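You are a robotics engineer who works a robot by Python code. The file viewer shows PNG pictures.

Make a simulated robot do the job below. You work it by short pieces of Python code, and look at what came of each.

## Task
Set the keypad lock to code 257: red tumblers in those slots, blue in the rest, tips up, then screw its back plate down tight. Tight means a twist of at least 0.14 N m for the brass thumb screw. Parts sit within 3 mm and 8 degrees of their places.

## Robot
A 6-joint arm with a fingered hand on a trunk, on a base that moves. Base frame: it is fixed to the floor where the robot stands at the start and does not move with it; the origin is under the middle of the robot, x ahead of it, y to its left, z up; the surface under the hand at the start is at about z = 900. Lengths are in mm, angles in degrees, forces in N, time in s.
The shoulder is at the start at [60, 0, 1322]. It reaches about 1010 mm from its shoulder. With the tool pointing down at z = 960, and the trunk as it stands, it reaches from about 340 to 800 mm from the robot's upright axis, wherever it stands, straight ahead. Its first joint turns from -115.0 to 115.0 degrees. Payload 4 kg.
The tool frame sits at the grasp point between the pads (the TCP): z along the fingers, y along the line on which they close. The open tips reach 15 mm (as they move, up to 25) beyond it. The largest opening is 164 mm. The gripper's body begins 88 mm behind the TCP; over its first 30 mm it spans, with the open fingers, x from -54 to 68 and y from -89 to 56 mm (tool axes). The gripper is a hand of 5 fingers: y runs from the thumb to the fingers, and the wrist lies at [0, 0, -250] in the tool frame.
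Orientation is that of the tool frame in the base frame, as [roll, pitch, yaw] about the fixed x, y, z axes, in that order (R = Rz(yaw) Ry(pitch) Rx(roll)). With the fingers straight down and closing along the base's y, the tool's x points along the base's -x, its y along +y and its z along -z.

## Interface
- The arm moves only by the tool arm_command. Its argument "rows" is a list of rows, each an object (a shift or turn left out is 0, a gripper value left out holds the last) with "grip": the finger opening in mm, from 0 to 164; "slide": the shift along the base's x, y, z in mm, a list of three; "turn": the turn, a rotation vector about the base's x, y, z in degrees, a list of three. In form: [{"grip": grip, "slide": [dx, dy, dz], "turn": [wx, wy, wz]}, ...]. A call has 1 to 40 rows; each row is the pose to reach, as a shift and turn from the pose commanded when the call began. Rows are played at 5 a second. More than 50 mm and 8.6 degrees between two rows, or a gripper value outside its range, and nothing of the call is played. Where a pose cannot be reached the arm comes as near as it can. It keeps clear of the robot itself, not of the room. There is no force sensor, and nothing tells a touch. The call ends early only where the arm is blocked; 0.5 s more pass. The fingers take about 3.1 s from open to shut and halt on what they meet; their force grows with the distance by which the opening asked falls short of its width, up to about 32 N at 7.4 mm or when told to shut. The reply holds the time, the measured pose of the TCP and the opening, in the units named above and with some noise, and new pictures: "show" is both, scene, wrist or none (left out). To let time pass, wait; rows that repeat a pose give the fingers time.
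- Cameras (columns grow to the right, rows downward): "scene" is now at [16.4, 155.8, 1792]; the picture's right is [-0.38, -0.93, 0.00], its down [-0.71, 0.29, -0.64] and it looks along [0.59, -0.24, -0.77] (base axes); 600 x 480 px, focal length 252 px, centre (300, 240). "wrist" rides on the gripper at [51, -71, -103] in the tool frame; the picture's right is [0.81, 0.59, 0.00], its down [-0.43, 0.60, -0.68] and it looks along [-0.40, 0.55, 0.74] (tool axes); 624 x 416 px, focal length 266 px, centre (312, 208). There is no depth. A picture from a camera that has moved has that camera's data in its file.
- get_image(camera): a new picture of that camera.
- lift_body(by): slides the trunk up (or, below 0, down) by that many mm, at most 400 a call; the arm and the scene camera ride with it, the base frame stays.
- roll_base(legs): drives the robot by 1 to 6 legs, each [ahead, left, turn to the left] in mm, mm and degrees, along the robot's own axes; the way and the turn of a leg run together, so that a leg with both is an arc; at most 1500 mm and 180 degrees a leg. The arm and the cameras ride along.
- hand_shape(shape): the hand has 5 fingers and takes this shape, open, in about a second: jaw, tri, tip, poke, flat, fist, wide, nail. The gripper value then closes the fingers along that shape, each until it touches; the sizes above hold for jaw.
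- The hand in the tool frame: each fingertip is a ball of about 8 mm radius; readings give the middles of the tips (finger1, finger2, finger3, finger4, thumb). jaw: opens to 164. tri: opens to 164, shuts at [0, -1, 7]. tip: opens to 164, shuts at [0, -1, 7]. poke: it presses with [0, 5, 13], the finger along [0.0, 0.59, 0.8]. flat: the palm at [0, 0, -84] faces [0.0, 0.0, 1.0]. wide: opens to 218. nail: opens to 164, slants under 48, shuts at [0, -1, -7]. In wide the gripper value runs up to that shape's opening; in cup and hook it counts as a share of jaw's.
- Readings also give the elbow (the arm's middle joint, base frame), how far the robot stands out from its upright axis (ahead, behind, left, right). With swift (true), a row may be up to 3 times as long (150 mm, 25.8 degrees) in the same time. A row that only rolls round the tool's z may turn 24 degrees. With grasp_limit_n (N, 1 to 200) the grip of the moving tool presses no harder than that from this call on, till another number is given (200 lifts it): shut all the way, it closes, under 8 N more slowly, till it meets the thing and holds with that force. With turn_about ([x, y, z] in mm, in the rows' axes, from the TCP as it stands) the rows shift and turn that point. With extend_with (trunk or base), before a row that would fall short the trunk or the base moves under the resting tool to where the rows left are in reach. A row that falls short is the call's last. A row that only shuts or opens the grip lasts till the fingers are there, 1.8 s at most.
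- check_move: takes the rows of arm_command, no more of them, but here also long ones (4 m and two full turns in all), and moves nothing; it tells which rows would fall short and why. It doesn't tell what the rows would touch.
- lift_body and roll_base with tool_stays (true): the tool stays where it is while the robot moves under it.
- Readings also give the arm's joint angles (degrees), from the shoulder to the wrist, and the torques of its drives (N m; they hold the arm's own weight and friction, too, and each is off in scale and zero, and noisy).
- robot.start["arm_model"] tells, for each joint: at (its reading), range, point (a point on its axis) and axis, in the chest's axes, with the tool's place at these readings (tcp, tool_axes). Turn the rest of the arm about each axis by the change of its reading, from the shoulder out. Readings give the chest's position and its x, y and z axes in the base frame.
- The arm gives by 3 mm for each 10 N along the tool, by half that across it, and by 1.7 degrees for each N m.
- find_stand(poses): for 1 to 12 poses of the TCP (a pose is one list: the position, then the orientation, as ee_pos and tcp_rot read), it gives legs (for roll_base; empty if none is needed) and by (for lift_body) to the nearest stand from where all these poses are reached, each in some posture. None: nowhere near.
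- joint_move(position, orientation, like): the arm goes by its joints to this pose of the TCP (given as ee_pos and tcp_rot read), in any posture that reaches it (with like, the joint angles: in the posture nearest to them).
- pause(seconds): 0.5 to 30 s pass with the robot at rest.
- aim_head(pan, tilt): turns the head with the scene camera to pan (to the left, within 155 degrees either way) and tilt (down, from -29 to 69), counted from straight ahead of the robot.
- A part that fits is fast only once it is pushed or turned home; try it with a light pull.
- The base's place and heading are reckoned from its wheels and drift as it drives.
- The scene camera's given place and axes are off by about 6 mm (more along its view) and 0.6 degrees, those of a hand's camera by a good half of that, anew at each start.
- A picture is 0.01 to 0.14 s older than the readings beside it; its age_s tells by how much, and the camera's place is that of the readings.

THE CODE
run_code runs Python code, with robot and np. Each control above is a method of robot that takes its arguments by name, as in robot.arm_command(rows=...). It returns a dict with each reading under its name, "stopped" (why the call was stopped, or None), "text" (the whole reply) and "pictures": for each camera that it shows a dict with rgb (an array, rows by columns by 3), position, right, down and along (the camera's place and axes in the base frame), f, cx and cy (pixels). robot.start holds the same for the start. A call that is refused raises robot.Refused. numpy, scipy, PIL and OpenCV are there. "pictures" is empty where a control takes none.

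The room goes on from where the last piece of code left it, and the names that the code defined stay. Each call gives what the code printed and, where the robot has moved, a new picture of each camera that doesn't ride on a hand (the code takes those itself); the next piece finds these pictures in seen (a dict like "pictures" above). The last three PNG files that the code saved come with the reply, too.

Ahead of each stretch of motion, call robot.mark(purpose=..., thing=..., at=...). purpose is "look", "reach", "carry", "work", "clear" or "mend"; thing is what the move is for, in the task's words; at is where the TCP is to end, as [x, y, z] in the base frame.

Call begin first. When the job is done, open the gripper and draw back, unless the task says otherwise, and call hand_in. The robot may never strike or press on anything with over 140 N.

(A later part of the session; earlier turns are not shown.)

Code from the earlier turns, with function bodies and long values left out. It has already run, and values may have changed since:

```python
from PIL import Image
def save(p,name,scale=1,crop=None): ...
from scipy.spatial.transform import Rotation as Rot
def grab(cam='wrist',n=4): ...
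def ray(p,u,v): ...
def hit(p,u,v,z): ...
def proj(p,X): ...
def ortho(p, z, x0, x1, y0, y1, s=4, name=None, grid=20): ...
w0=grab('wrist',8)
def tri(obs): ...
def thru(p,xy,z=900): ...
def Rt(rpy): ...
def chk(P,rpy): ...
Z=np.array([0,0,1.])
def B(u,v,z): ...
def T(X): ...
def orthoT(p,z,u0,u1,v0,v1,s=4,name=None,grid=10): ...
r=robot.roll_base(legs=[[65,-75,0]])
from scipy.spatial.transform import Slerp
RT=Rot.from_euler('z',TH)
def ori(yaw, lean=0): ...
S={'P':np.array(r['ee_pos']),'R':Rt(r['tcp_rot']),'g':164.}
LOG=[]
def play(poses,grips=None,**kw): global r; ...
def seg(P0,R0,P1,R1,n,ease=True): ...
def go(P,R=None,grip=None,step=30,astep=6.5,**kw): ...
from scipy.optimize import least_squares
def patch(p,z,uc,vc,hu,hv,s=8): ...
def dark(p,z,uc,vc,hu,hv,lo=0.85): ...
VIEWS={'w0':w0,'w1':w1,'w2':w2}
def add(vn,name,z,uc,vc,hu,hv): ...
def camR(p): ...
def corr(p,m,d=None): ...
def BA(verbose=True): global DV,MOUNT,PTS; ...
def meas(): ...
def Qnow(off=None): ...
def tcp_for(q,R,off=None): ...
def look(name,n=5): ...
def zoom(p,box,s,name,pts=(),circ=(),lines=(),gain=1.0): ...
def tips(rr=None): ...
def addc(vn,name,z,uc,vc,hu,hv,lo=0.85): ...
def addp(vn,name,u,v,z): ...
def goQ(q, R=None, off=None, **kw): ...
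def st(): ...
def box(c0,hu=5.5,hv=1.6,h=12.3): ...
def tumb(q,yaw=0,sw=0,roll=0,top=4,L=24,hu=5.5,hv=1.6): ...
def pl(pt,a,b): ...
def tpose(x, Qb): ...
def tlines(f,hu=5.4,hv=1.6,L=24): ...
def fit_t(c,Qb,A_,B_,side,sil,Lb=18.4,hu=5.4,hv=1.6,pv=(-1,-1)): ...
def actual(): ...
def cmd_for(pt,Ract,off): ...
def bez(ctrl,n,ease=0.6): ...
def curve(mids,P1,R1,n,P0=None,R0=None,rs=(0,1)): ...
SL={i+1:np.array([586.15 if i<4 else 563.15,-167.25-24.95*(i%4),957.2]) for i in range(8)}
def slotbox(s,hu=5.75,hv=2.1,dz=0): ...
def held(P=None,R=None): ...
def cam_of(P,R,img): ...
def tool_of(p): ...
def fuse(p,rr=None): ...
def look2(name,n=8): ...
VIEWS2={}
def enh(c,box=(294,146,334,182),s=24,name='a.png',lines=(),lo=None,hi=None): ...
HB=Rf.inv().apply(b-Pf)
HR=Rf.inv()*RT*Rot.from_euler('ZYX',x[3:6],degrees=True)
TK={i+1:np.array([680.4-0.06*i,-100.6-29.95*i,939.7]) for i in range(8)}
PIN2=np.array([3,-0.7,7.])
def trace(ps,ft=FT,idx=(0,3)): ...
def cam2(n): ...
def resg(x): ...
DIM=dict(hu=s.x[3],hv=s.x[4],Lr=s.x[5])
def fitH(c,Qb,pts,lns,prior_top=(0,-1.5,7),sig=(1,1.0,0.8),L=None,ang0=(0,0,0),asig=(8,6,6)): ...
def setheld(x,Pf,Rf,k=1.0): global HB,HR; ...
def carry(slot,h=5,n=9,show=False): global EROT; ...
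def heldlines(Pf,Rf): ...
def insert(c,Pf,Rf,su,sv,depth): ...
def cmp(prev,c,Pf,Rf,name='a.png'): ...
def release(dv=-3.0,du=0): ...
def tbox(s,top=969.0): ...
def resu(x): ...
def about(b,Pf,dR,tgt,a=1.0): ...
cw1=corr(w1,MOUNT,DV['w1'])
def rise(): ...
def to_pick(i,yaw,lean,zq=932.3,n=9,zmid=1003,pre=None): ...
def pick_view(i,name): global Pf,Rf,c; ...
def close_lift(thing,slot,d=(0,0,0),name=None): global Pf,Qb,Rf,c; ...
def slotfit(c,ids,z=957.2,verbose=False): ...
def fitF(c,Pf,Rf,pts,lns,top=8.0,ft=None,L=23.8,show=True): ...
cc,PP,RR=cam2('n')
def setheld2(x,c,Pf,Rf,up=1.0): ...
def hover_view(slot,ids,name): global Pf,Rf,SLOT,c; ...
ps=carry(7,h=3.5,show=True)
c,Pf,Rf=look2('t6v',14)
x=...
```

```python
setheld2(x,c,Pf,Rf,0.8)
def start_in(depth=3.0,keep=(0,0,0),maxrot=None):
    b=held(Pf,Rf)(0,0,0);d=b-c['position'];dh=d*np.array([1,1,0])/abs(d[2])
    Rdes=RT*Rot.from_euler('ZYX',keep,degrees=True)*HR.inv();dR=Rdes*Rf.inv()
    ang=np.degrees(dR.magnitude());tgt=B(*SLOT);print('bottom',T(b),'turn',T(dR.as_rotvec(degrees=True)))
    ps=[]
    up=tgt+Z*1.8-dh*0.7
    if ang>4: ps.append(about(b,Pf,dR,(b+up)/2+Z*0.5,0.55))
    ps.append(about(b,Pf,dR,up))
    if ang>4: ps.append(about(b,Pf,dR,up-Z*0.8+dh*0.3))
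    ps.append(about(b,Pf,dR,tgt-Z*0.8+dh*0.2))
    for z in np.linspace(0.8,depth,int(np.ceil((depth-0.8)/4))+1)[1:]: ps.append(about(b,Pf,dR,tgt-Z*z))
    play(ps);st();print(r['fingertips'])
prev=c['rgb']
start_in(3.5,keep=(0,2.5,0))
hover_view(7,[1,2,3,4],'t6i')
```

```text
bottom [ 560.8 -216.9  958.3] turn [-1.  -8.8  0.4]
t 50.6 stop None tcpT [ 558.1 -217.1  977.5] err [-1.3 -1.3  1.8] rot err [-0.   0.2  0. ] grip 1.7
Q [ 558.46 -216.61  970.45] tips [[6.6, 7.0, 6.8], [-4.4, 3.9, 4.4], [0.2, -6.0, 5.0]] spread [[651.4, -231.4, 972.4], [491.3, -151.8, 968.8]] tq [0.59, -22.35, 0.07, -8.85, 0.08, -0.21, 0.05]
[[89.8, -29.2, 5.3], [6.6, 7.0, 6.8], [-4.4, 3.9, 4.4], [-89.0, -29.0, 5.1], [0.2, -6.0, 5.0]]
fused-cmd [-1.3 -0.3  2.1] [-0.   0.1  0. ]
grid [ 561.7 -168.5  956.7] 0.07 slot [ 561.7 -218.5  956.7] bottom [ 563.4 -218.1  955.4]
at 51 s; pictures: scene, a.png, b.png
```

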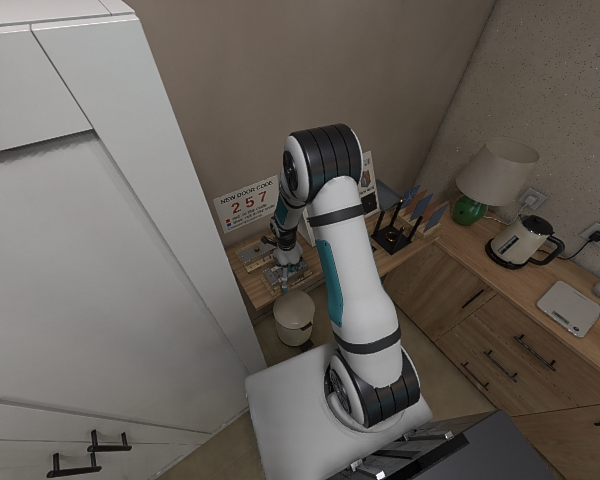

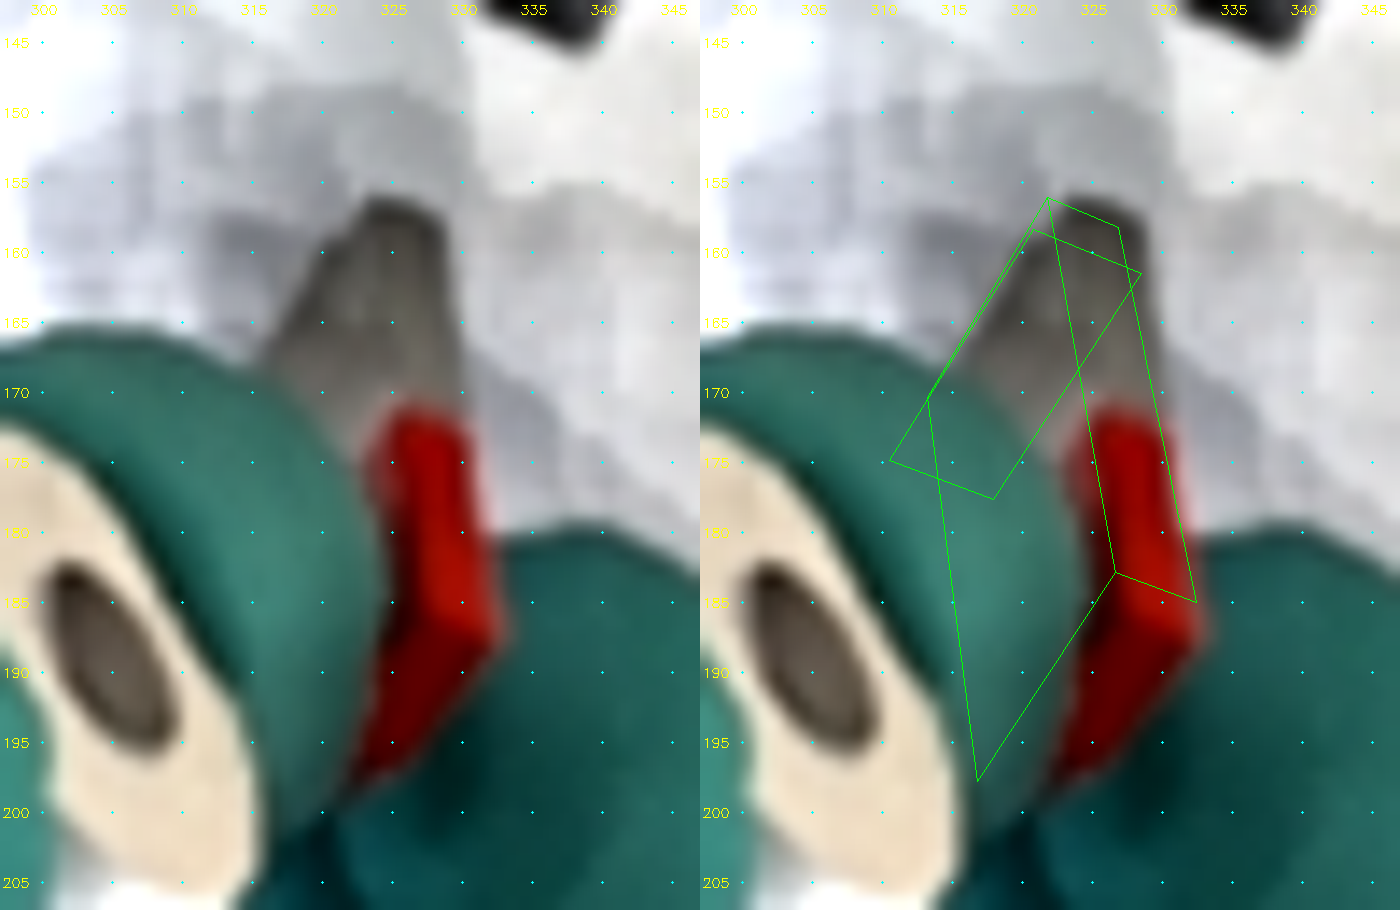

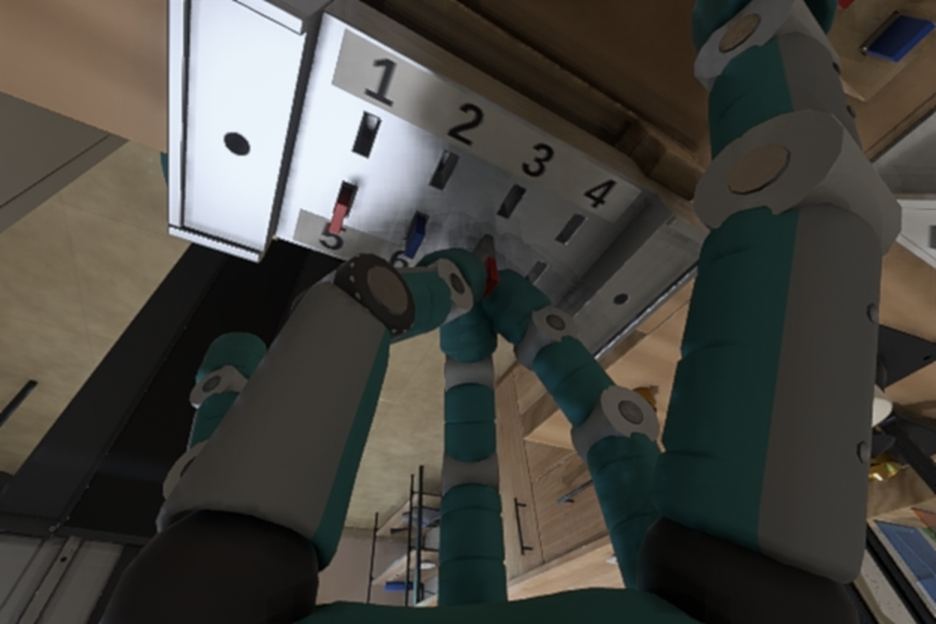

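```python
print(T(hit(c,323,155.8,956.7)),T(hit(c,328.6,157.6,956.7)),SLOT+[5.1,0,0])
P=S['P'].copy();R=S['R']
play([(P+B(0,0,3.6),R),(P+B(-2.5,0.2,3.6),R),(P+B(-2.7,0.2,1.5),R),(P+B(-2.7,0.2,-1.5),R)]);st();print(r['fingertips'])
hover_view(7,[1,2,3,4],'t6j')
```

```text
[ 569.8 -216.4  956.7] [ 570.1 -219.7  956.7] [ 566.8 -218.5  956.7]
t 51.9 stop None tcpT [ 554.1 -214.8  975.1] err [-2.6  0.8  0.9] rot err [-0.   0.2  0. ] grip 1.3
Q [ 554.46 -214.31  968.05] tips [[6.6, 7.0, 6.8], [-4.0, 5.1, 5.4], [0.0, -6.6, 6.3]] spread [[650.7, -229.7, 971.9], [484.7, -147.1, 967.0]] tq [0.55, -24.11, 0.15, -8.62, -0.03, 0.06, 0.06]
[[93.1, -30.0, 3.4], [6.6, 7.0, 6.8], [-4.0, 5.1, 5.4], [-92.4, -29.9, 4.4], [0.0, -6.6, 6.3]]
fused-cmd [-2.2  0.7  0.8] [0.  0.1 0. ]
grid [ 560.9 -167.8  956.3] 0.07 slot [ 561.  -217.8  956.7] bottom [ 559.8 -217.   952.6]
at 52 s; pictures: scene, a.png, b.png
```

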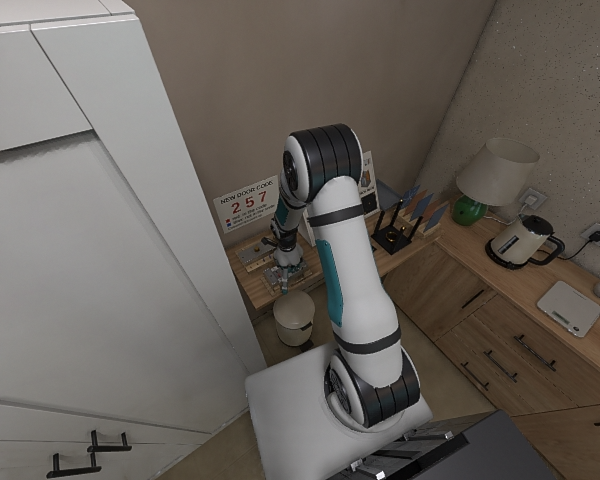

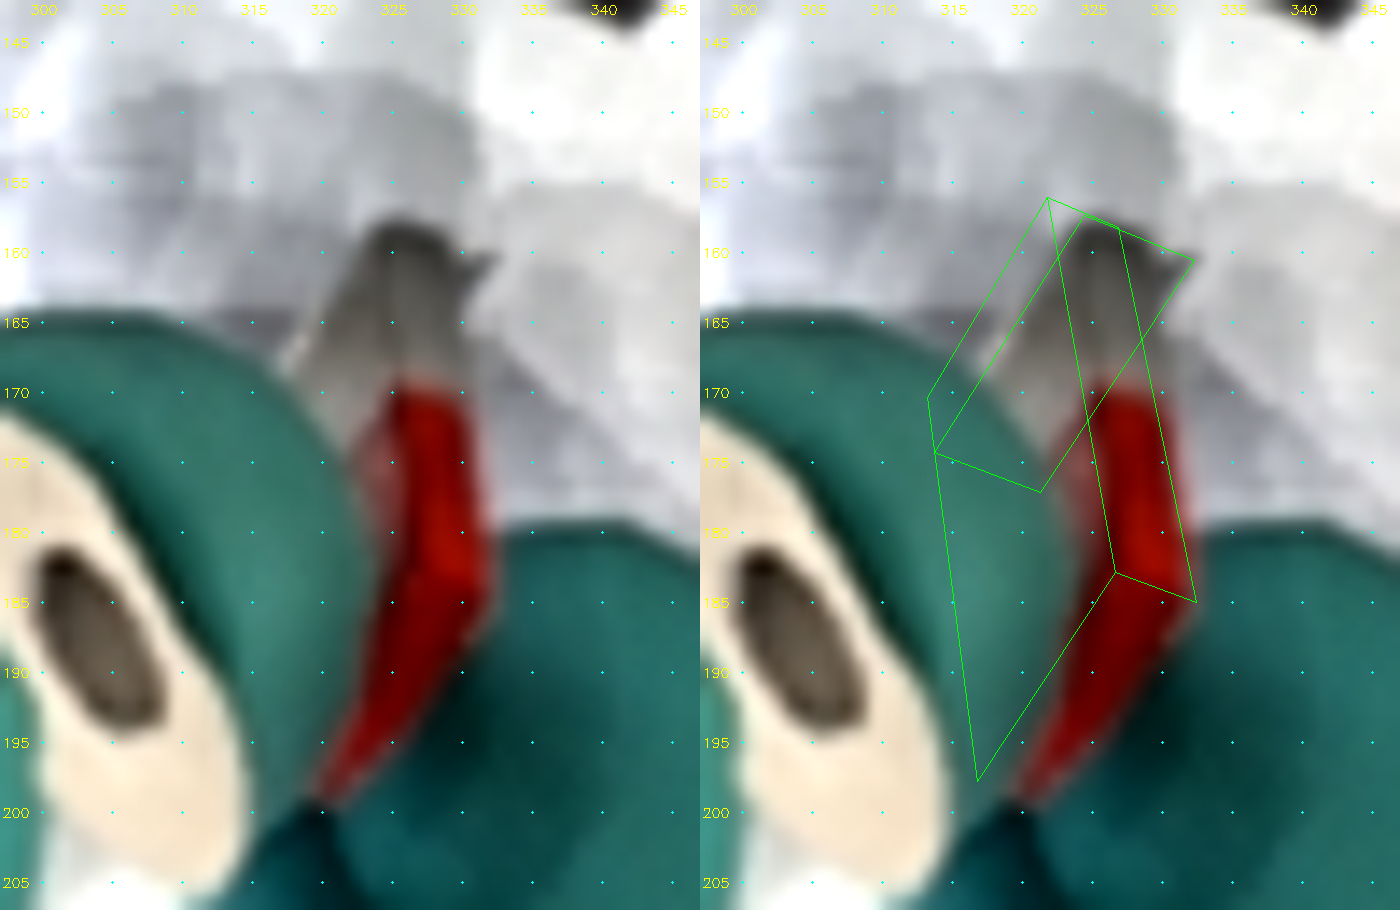

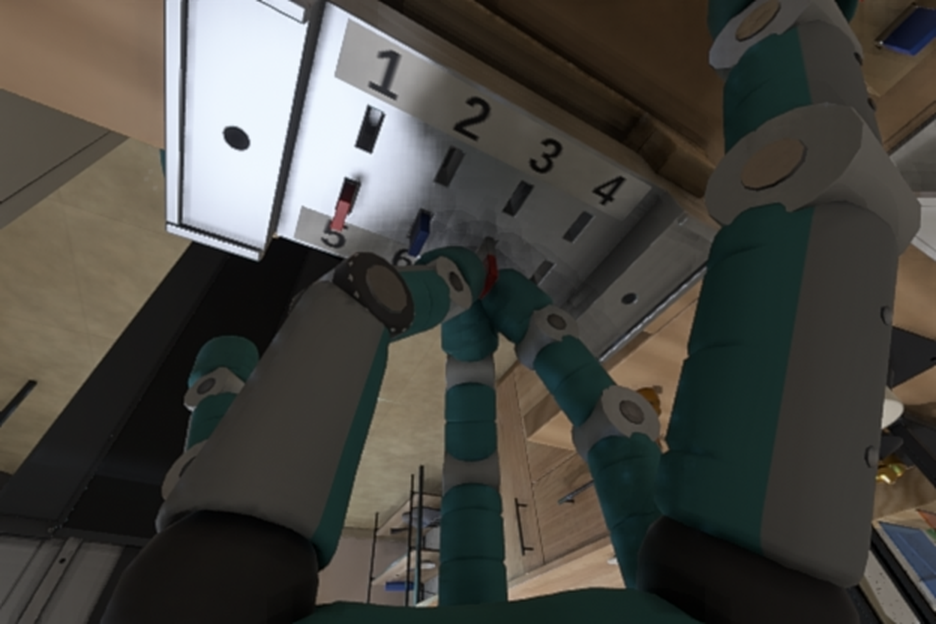

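```python
P=S['P'].copy();R=S['R']
play([(P+B(0,-0.4,-2.2),R),(P+B(0,-0.6,-4.5),R)]);st();print(r['fingertips'])
hover_view(7,[1,2,3,4],'t6k')
```

```text
t 52.8 stop None tcpT [ 555.  -215.9  972. ] err [-1.7  0.3  2.3] rot err [-0.   0.2  0. ] grip 1.3
Q [ 555.34 -215.42  964.95] tips [[6.6, 7.0, 6.8], [-3.8, 4.2, 4.5], [0.6, -6.5, 5.7]] spread [[647.9, -230.0, 967.6], [486.8, -149.5, 963.7]] tq [0.44, -25.05, 0.14, -8.41, -0.02, 0.09, 0.03]
[[89.4, -29.2, 4.5], [6.6, 7.0, 6.8], [-3.8, 4.2, 4.5], [-90.8, -29.3, 4.7], [0.6, -6.5, 5.7]]
fused-cmd [-1.9  0.3  1.9] [-0.   0.2 -0. ]
grid [ 561.1 -168.3  957.6] 0.19 slot [ 560.7 -218.5  956.7] bottom [ 560.1 -217.9  949.1]
at 53 s; pictures: scene, a.png, b.png
```

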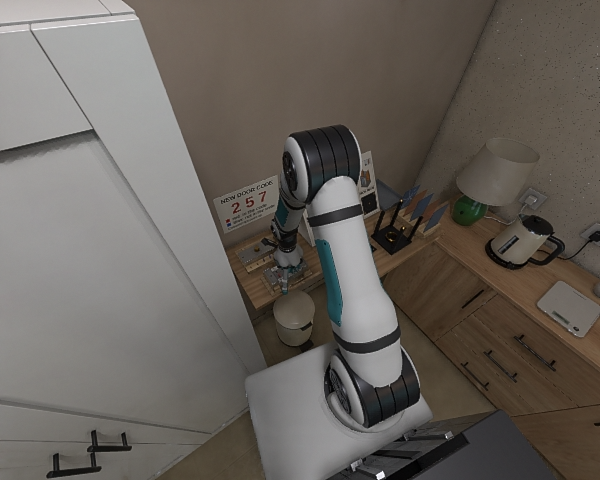

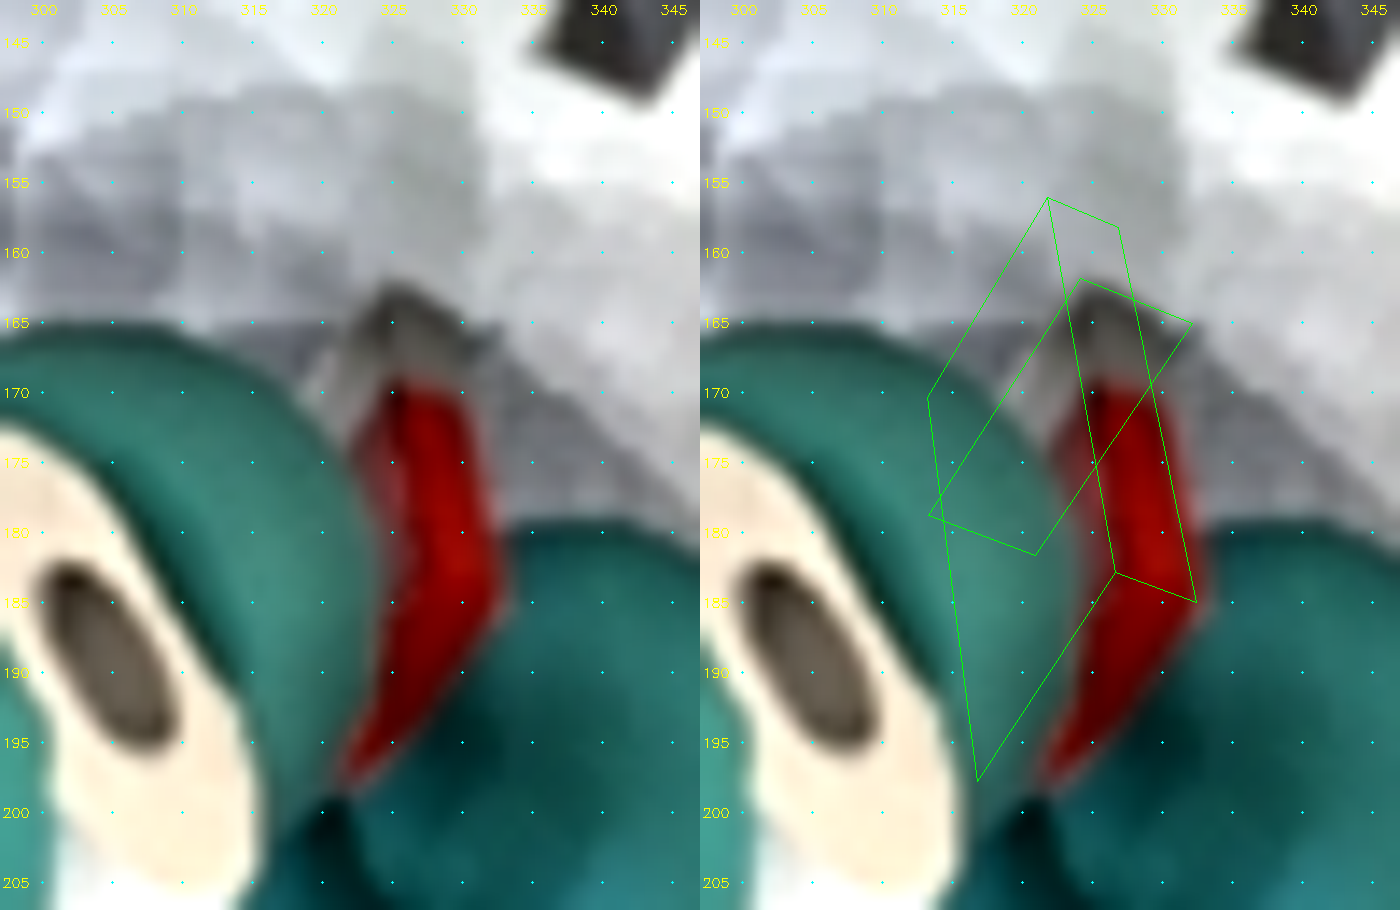

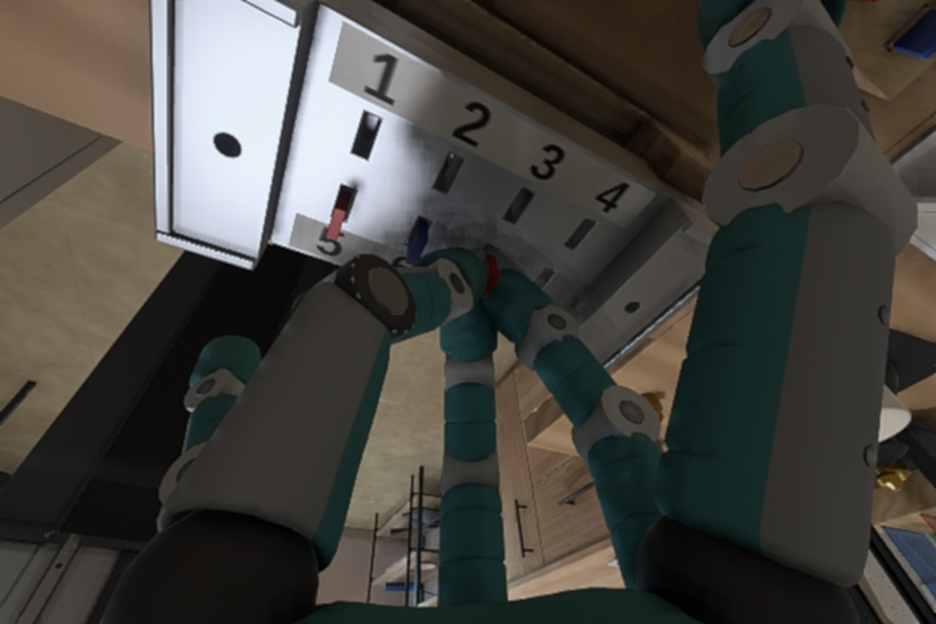

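```python
def let_go(thing,dv=-1.2,du=0.8,w=10,name='rel'):
    global c,Pf,Rf
    robot.mark(purpose='clear',thing=thing,at=list(S['P']+Z*27))
    prev=c['rgb'];P=S['P'].copy()
    play([(P+B(du*0.3,dv*0.3,0.5),S['R']),(P+B(du,dv,2),S['R'])],[w,w]);st();print(r['fingertips'])
    c,Pf,Rf=look2(name,5);cmp(prev,c,Pf,Rf)
let_go('red tumbler')
c6=cam2('t6')[0];c6h=cam2('t6h')[0]
def plane(p,a,b):
    n=np.cross(ray(p,*a),ray(p,*b));n/=np.linalg.norm(n);return n,n@p['position']
pls=[plane(cw1,(457/2,172/2),(340/2,340/2)),plane(cam2('t6')[0],(842/2,497/2),(903/2,563/2)),plane(cam2('l')[0],(0,0),(1,1))][:2]
ci=corr(VIEWS['w2'],MOUNT);pls.append(plane(ci,(848/2,420/2),(925/2,545/2)))
for z in (905,960,1020,1080):
    A=np.array([p[0][:2] for p in pls]);b=np.array([p[1]-p[0][2]*z for p in pls]);xy=np.linalg.lstsq(A,b,rcond=None)[0];print(T([xy[0],xy[1],z]),A@xy-b)
save(c6h,'b.png',4,(380,120,624,416))
```

```text
t 54.5 stop None tcpT [ 555.  -216.8  972.2] err [-2.5  0.6  0.5] rot err [-0.   0.2  0. ] grip 10.4
Q [ 555.35 -216.34  965.15] tips [[7.6, 11.2, 5.0], [-7.6, 9.8, 6.5], [-0.4, -12.0, 6.2]] spread [[670.9, -233.5, 981.4], [471.0, -134.4, 977.2]] tq [0.58, -23.83, -0.06, -8.97, 0.1, 0.18, -0.01]
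[[111.4, -36.3, -9.0], [7.6, 11.2, 5.0], [-7.6, 9.8, 6.5], [-111.8, -35.8, -9.5], [-0.4, -12.0, 6.2]]
fused-cmd [-1.9  0.4  1. ] [0.  0.1 0. ]
[ 638.2 -379.4  905. ] [ 0.5  1.7 -1.5]
[ 662.6 -382.8  960. ] [ 2.7  9.9 -8.4]
[ 689.1 -386.4 1020. ] [  5.2  18.8 -16. ]
[ 715.6 -390.  1080. ] [  7.6  27.6 -23.7]
at 54 s; pictures: scene, a.png, b.png
```

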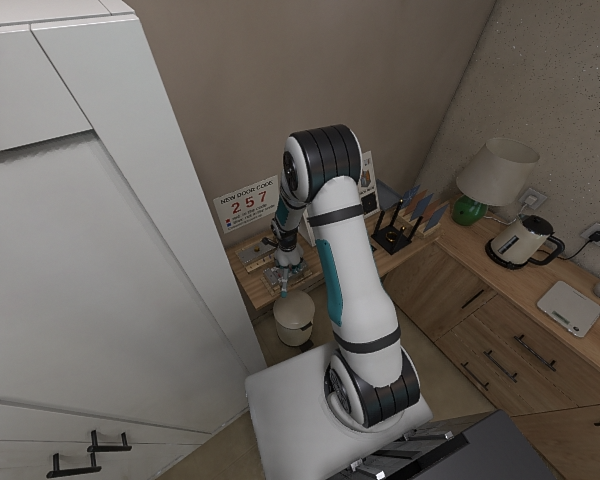

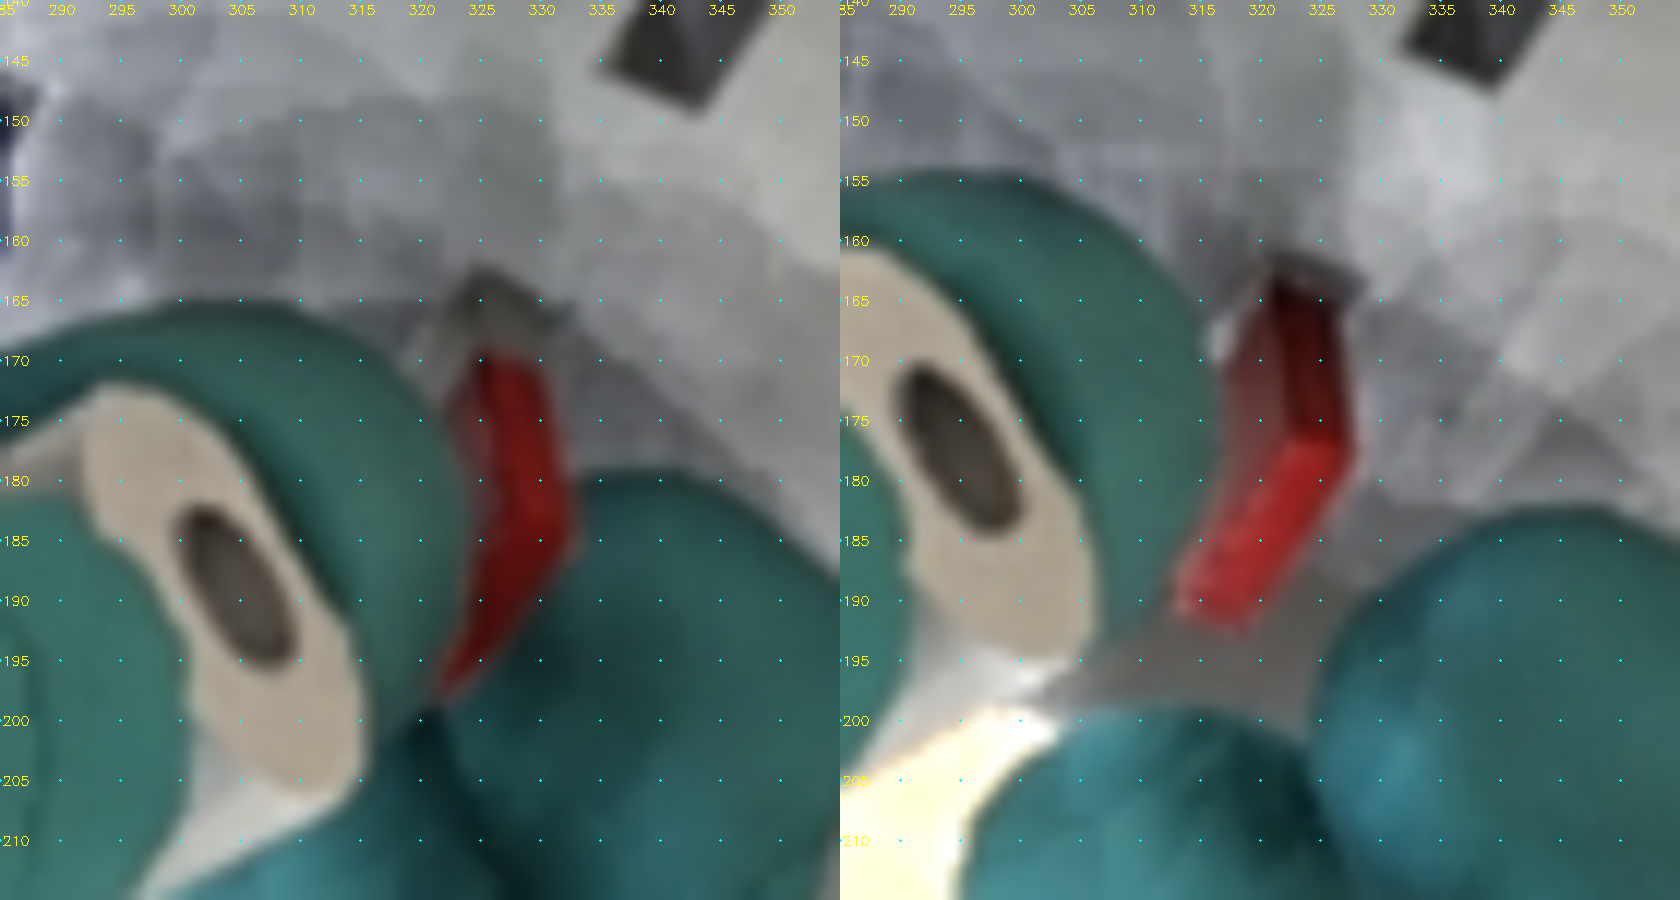

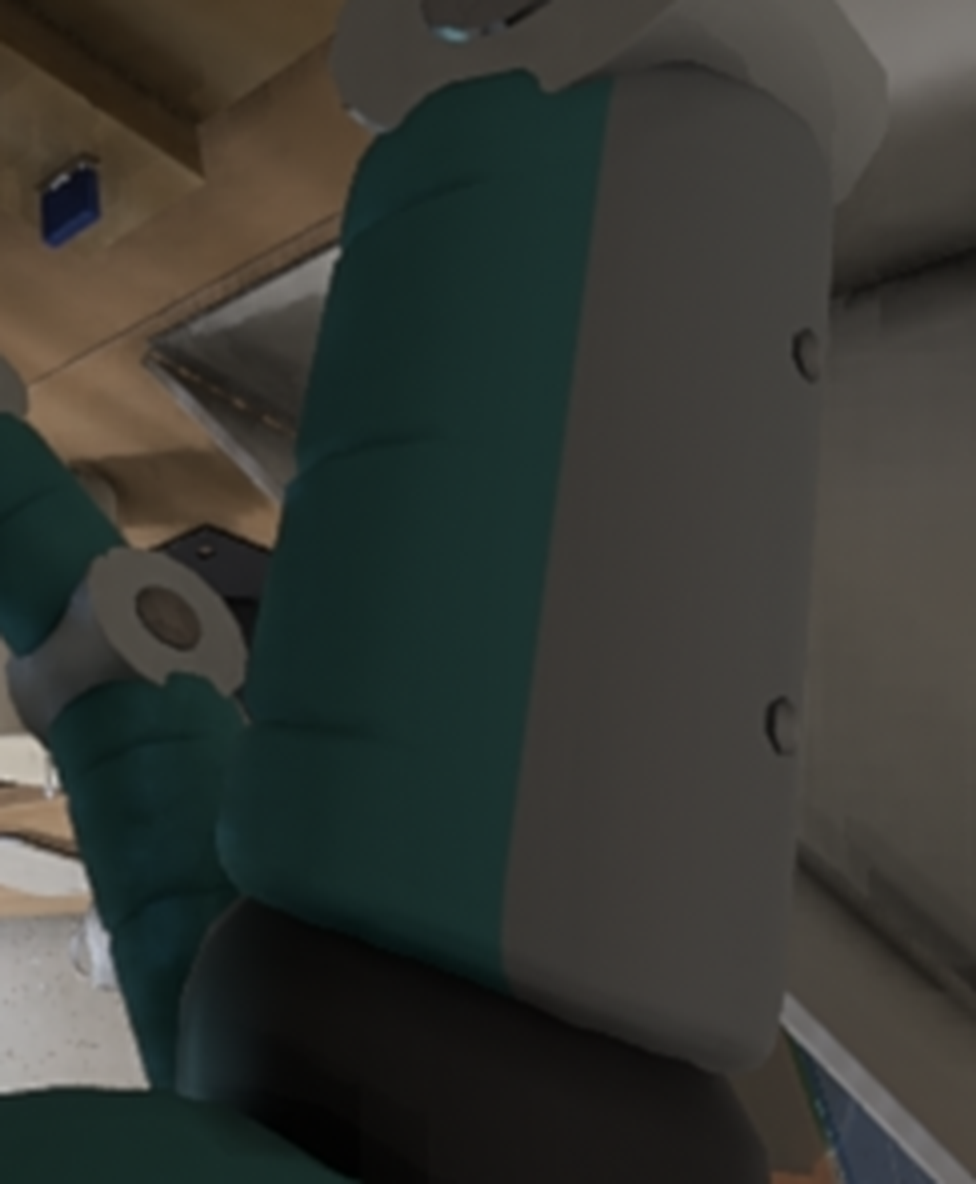

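```python
for rr in LOG:
    if rr['grip_width']<3: print(rr['t'],rr['fingertips'][0],end=' | ')
print()
ci=cam2('i')[0];c6=cam2('t6')[0]
print('screw tops',tri([thru(cw1,B(776.5,-268.5,0)[:2],922),thru(corr(w0,MOUNT,DV['w0']),B(779,-272,0)[:2],922)]))
for i,opts in {8:[(-26,15.5),(-30,16),(-34,16)],5:[(-21,14.5),(-14,15),(-26,15)],7:[(-26,15.5),(-23,15)],4:[(-26,10),(-30,8),(-34,4)],3:[(-25,0)]}.items():
    for yaw,lean in opts:
        Ra=ori(yaw,lean);P=B(TK[i][0]-1.2,TK[i][1],932.3)-Ra.apply(PIN2)
        print(i,yaw,lean,[T(P+Ra.apply(f)).round(0).tolist() for f in ([-107.5,-35,-6],[-112,-36,-10],[-90,-29,4.5],[112,-36,-10],[90,-29,4.5])])
```

```text
13.2 [107.1, -35.8, -6.4] | 14.9 [89.1, -29.2, 4.4] | 17.2 [89.1, -29.2, 4.4] | 17.8 [89.1, -29.2, 4.4] | 18.2 [89.1, -29.2, 4.4] | 19.1 [89.1, -29.2, 4.4] | 20.0 [89.1, -29.2, 4.4] | 26.0 [110.3, -35.3, -8.8] | 27.3 [92.0, -29.9, 3.9] | 29.5 [89.1, -28.9, 5.2] | 30.6 [89.1, -28.9, 5.2] | 34.5 [109.4, -35.0, -6.6] | 35.6 [93.8, -30.3, 4.8] | 36.4 [93.8, -30.3, 4.8] | 37.5 [93.8, -30.3, 4.8] | 38.3 [93.8, -30.3, 4.8] | 39.3 [93.8, -30.3, 4.8] | 45.5 [104.8, -33.8, -3.7] | 46.9 [89.8, -29.2, 5.3] | 49.1 [89.8, -29.2, 5.3] | 50.6 [89.8, -29.2, 5.3] | 51.9 [93.1, -30.0, 3.4] | 52.8 [89.4, -29.2, 4.5] | 
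screw tops (array([ 804. , -103.9,  939. ]), [0.19, 0.19])
8 -26 15.5 [[600.0, -231.0, 967.0], [598.0, -228.0, 972.0], [610.0, -244.0, 954.0], [792.0, -327.0, 918.0], [766.0, -323.0, 910.0]]
8 -30 16 [[606.0, -225.0, 966.0], [604.0, -222.0, 971.0], [615.0, -239.0, 953.0], [790.0, -334.0, 918.0], [765.0, -329.0, 910.0]]
8 -34 16 [[612.0, -220.0, 965.0], [610.0, -217.0, 969.0], [620.0, -235.0, 952.0], [789.0, -342.0, 918.0], [763.0, -336.0, 910.0]]
5 -21 14.5 [[593.0, -149.0, 968.0], [591.0, -146.0, 972.0], [605.0, -161.0, 954.0], [793.0, -227.0, 920.0], [767.0, -225.0, 912.0]]
5 -14 15 [[586.0, -161.0, 970.0], [583.0, -159.0, 975.0], [598.0, -171.0, 956.0], [793.0, -213.0, 919.0], [767.0, -214.0, 911.0]]
5 -26 15 [[600.0, -141.0, 967.0], [598.0, -138.0, 971.0], [610.0, -154.0, 953.0], [792.0, -237.0, 919.0], [766.0, -233.0, 911.0]]
7 -26 15.5 [[600.0, -201.0, 967.0], [598.0, -198.0, 972.0], [610.0, -214.0, 954.0], [792.0, -297.0, 918.0], [766.0, -293.0, 910.0]]
7 -23 15 [[596.0, -206.0, 968.0], [594.0, -203.0, 973.0], [607.0, -218.0, 954.0], [793.0, -291.0, 919.0], [767.0, -288.0, 911.0]]
4 -26 10 [[598.0, -111.0, 960.0], [595.0, -109.0, 964.0], [609.0, -124.0, 947.0], [793.0, -207.0, 929.0], [768.0, -203.0, 919.0]]
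4 -30 8 [[602.0, -106.0, 956.0], [599.0, -103.0, 961.0], [613.0, -120.0, 944.0], [792.0, -215.0, 934.0], [767.0, -210.0, 922.0]]
4 -34 4 [[607.0, -100.0, 950.0], [604.0, -97.0, 955.0], [617.0, -115.0, 939.0], [789.0, -222.0, 942.0], [766.0, -216.0, 929.0]]
3 -25 0 [[593.0, -83.0, 945.0], [589.0, -80.0, 949.0], [606.0, -96.0, 935.0], [792.0, -175.0, 949.0], [769.0, -172.0, 935.0]]
at 54 s; pictures: none, as the robot has not moved
```

```python
for i in TK: TK[i]=np.array([680.3-0.05*(i-1),-100.8-29.95*(i-1),939.0])
PICKOFF=-1.3
def to_pick(i,yaw,lean,zq=933.0,n=9,zmid=1003,pre=None):
    pre=rise() if pre is None else pre
    P0,R0=pre[-1] if pre else (S['P'],S['R'])
    P1,R1=cmd_for([TK[i][0]+PICKOFF,TK[i][1],zq],ori(yaw,lean),PIN2)
    Pa=P1+Z*24
    m1=P0.copy();m1[2]=max(m1[2]+12,zmid+7); m1[:2]+=(Pa-P0)[:2]*0.2
    m2=Pa.copy();m2[2]=zmid+7
    ps,s=bez([P0,m1,m2,Pa],n,ease=0.15); sl=Slerp([0,1],Rot.concatenate([R0,R1]))
    return pre+[(p,sl(min(1,float(a)/0.85))) for p,a in zip(ps,s)]+[(P1+Z*h,R1) for h in (13,5,0)]
BIAS=B(-1.1,0.0,0.5);EROT=Rot.from_rotvec(B(-0.1,0.2,0),degrees=True)
ps=to_pick(8,-28,15);trace(ps[-7:])
robot.mark(purpose='reach',thing='blue tumbler',at=list(ps[-1][0]))
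play(ps,[10,10]+[14]*(len(ps)-2));st()
pick_view(8,'t8')
```

```text
[ 654.5 -291.9  988.3] [[769.0, -311.0, 982.0], [577.0, -210.0, 1017.0]]
[ 667.8 -302.1  980. ] [[782.0, -322.0, 970.0], [592.0, -220.0, 1012.0]]
[ 676.  -308.4  969.4] [[790.0, -328.0, 957.0], [601.0, -226.0, 1003.0]]
[ 678.7 -310.4  957. ] [[793.0, -330.0, 945.0], [603.0, -228.0, 991.0]]
[ 678.7 -310.4  946. ] [[793.0, -330.0, 934.0], [603.0, -228.0, 980.0]]
[ 678.7 -310.4  938. ] [[793.0, -330.0, 926.0], [603.0, -228.0, 972.0]]
[ 678.7 -310.4  933. ] [[793.0, -330.0, 921.0], [603.0, -228.0, 967.0]]
t 58.0 stop None tcpT [ 677.5 -308.7  939.2] err [-1.2  0.9 -0.8] rot err [ 0.1  0.3 -0.2] grip 14.4
Q [ 676.12 -307.81  932.32] tips [[8.5, 11.6, 5.9], [-9.3, 12.1, 5.6], [0.1, -14.6, 6.7]] spread [[793.3, -330.1, 918.5], [601.2, -224.4, 970.0]] tq [0.76, -34.97, -0.01, -12.14, -0.18, 0.37, 0.03]
fused-cmd [-1.4  1.1 -0.3] [-0.   0.4 -0.2]
pinch [ 678.4 -309.3  932.2]
at 58 s; pictures: scene, a.png, b.png
```

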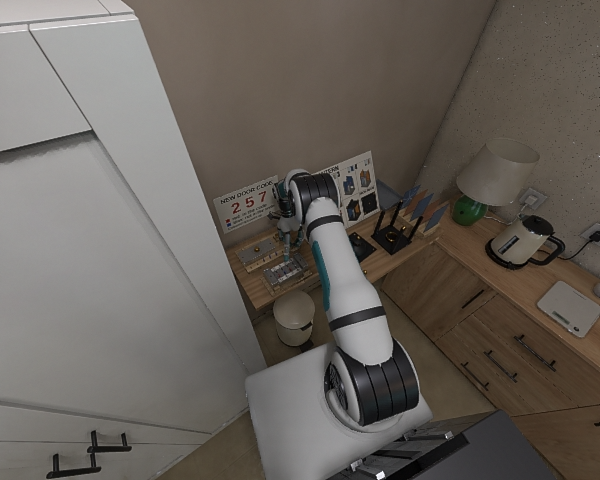

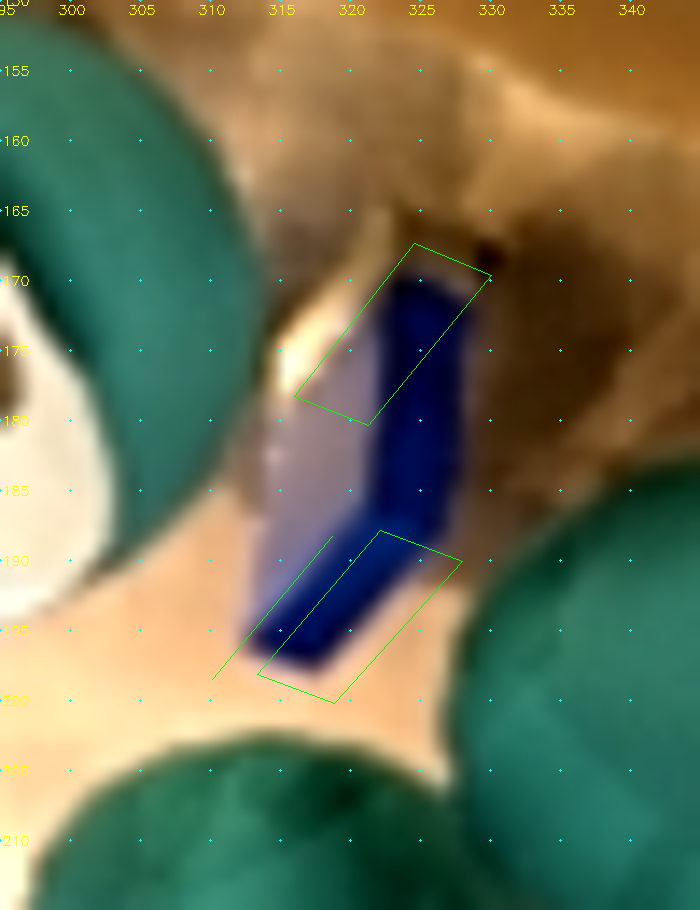

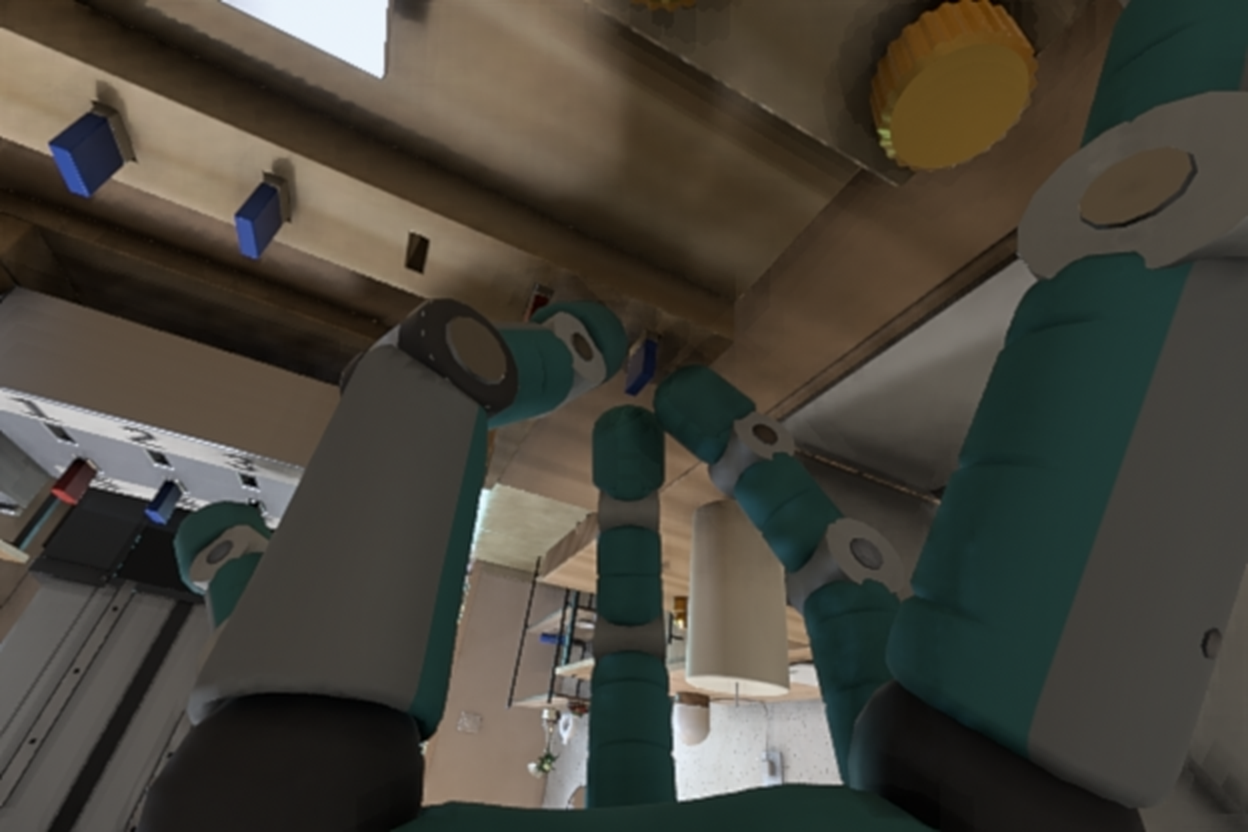

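```python
def pick_carry(thing,slot,xexp,keep=(0,0,0),h=6,d=(0,0,0),n=8):
    global HB,HR,BIAS
    P=S['P']+B(*d);R=S['R'];Ra=EROT*R
    setheld(np.array(xexp,float),None,Ra)
    Rins=RT*Rot.from_euler('ZYX',keep,degrees=True)*HR.inv()
    BIAS=B(-1.5,0.4,0.8)
    P1,R1=cmd_for(SL[slot]+[0,0,h],Rins,HB)
    lift=[(P+Z*z,R) for z in (8,25,45)]
    P0=lift[-1][0]
    m1=P0+Z*42+(P1-P0)*np.array([.1,.1,0]); m2=P1+Z*(34-h)+(P0-P1)*np.array([.05,.05,0])
    ps,s=bez([P0,m1,m2,P1],n,ease=0.25); sl=Slerp([0,1],Rot.concatenate([R,R1]))
    ps=[(p,sl(min(1,float(a)/0.85))) for p,a in zip(ps,s)]+[]
    print([T(p+BIAS+q.apply(HB)).round(0).tolist() for p,q in ps])
    pre=[(P,R)] if np.any(d) else []
    robot.mark(purpose='carry',thing=thing,at=list(P1-Z*(h+6)))
    play(pre+[(P,R)]+lift+ps,[None]*len(pre)+[1]*(1+len(lift)+len(ps)),grasp_limit_n=10);st();print(r['fingertips'])
def hover_view(slot,ids,name):
    global c,Pf,Rf,SLOT
    c,Pf,Rf=look2(name,12)
    xs,rms,x2=slotfit(c,ids,z=956.7)
    SLOT=np.array([x2[0]+(23 if slot<=4 else 0),x2[1]-25*((slot-1)%4),956.7])
    print('grid',xs,round(rms,2),'slot',SLOT,'bottom',T(held(Pf,Rf)(0,0,0)))
    a=enh(c,(300,145,345,207),18,None,lo=3,hi=np.percentile(c['rgb'][145:200,310:340],93));b_=enh(c,(300,145,345,207),18,None,lines=heldlines(Pf,Rf)+[slotbox(SLOT,6.15,2.4)])
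    Image.fromarray(np.hstack([a,b_])).save('a.png');save(c,'b.png',1.5)
pick_carry('blue tumbler',8,[0.5,-0.3,-15.5,1,7,5],keep=(0,0,-2))
hover_view(8,[1,2,3,4],'t8v')
```

```text
[[673.0, -307.0, 974.0], [660.0, -299.0, 983.0], [641.0, -288.0, 988.0], [618.0, -275.0, 989.0], [596.0, -263.0, 986.0], [578.0, -252.0, 979.0], [566.0, -245.0, 971.0], [562.0, -243.0, 963.0]]
t 61.3 stop None tcpT [ 557.  -239.3  985.4] err [-1.7 -0.2  1.1] rot err [ 0.   0.3 -0.2] grip 0.0
Q [ 556.52 -239.19  978.35] tips [[5.6, 8.2, 7.0], [-4.4, 5.9, 6.9], [0.0, -5.5, 5.2]] spread [[649.2, -259.0, 969.8], [489.6, -165.7, 983.7]] tq [0.74, -26.27, 0.07, -8.97, -0.03, 0.19, -0.02]
[[90.5, -30.2, 4.6], [5.6, 8.2, 7.0], [-4.4, 5.9, 6.9], [-94.8, -30.9, 2.8], [0.0, -5.5, 5.2]]
fused-cmd [-1.9  0.3  1.1] [ 0.1  0.4 -0.2]
grid [ 562.  -167.7  957.2] 0.11 slot [ 561.7 -242.7  956.7] bottom [ 561.1 -242.6  963. ]
at 61 s; pictures: scene, a.png, b.png
```

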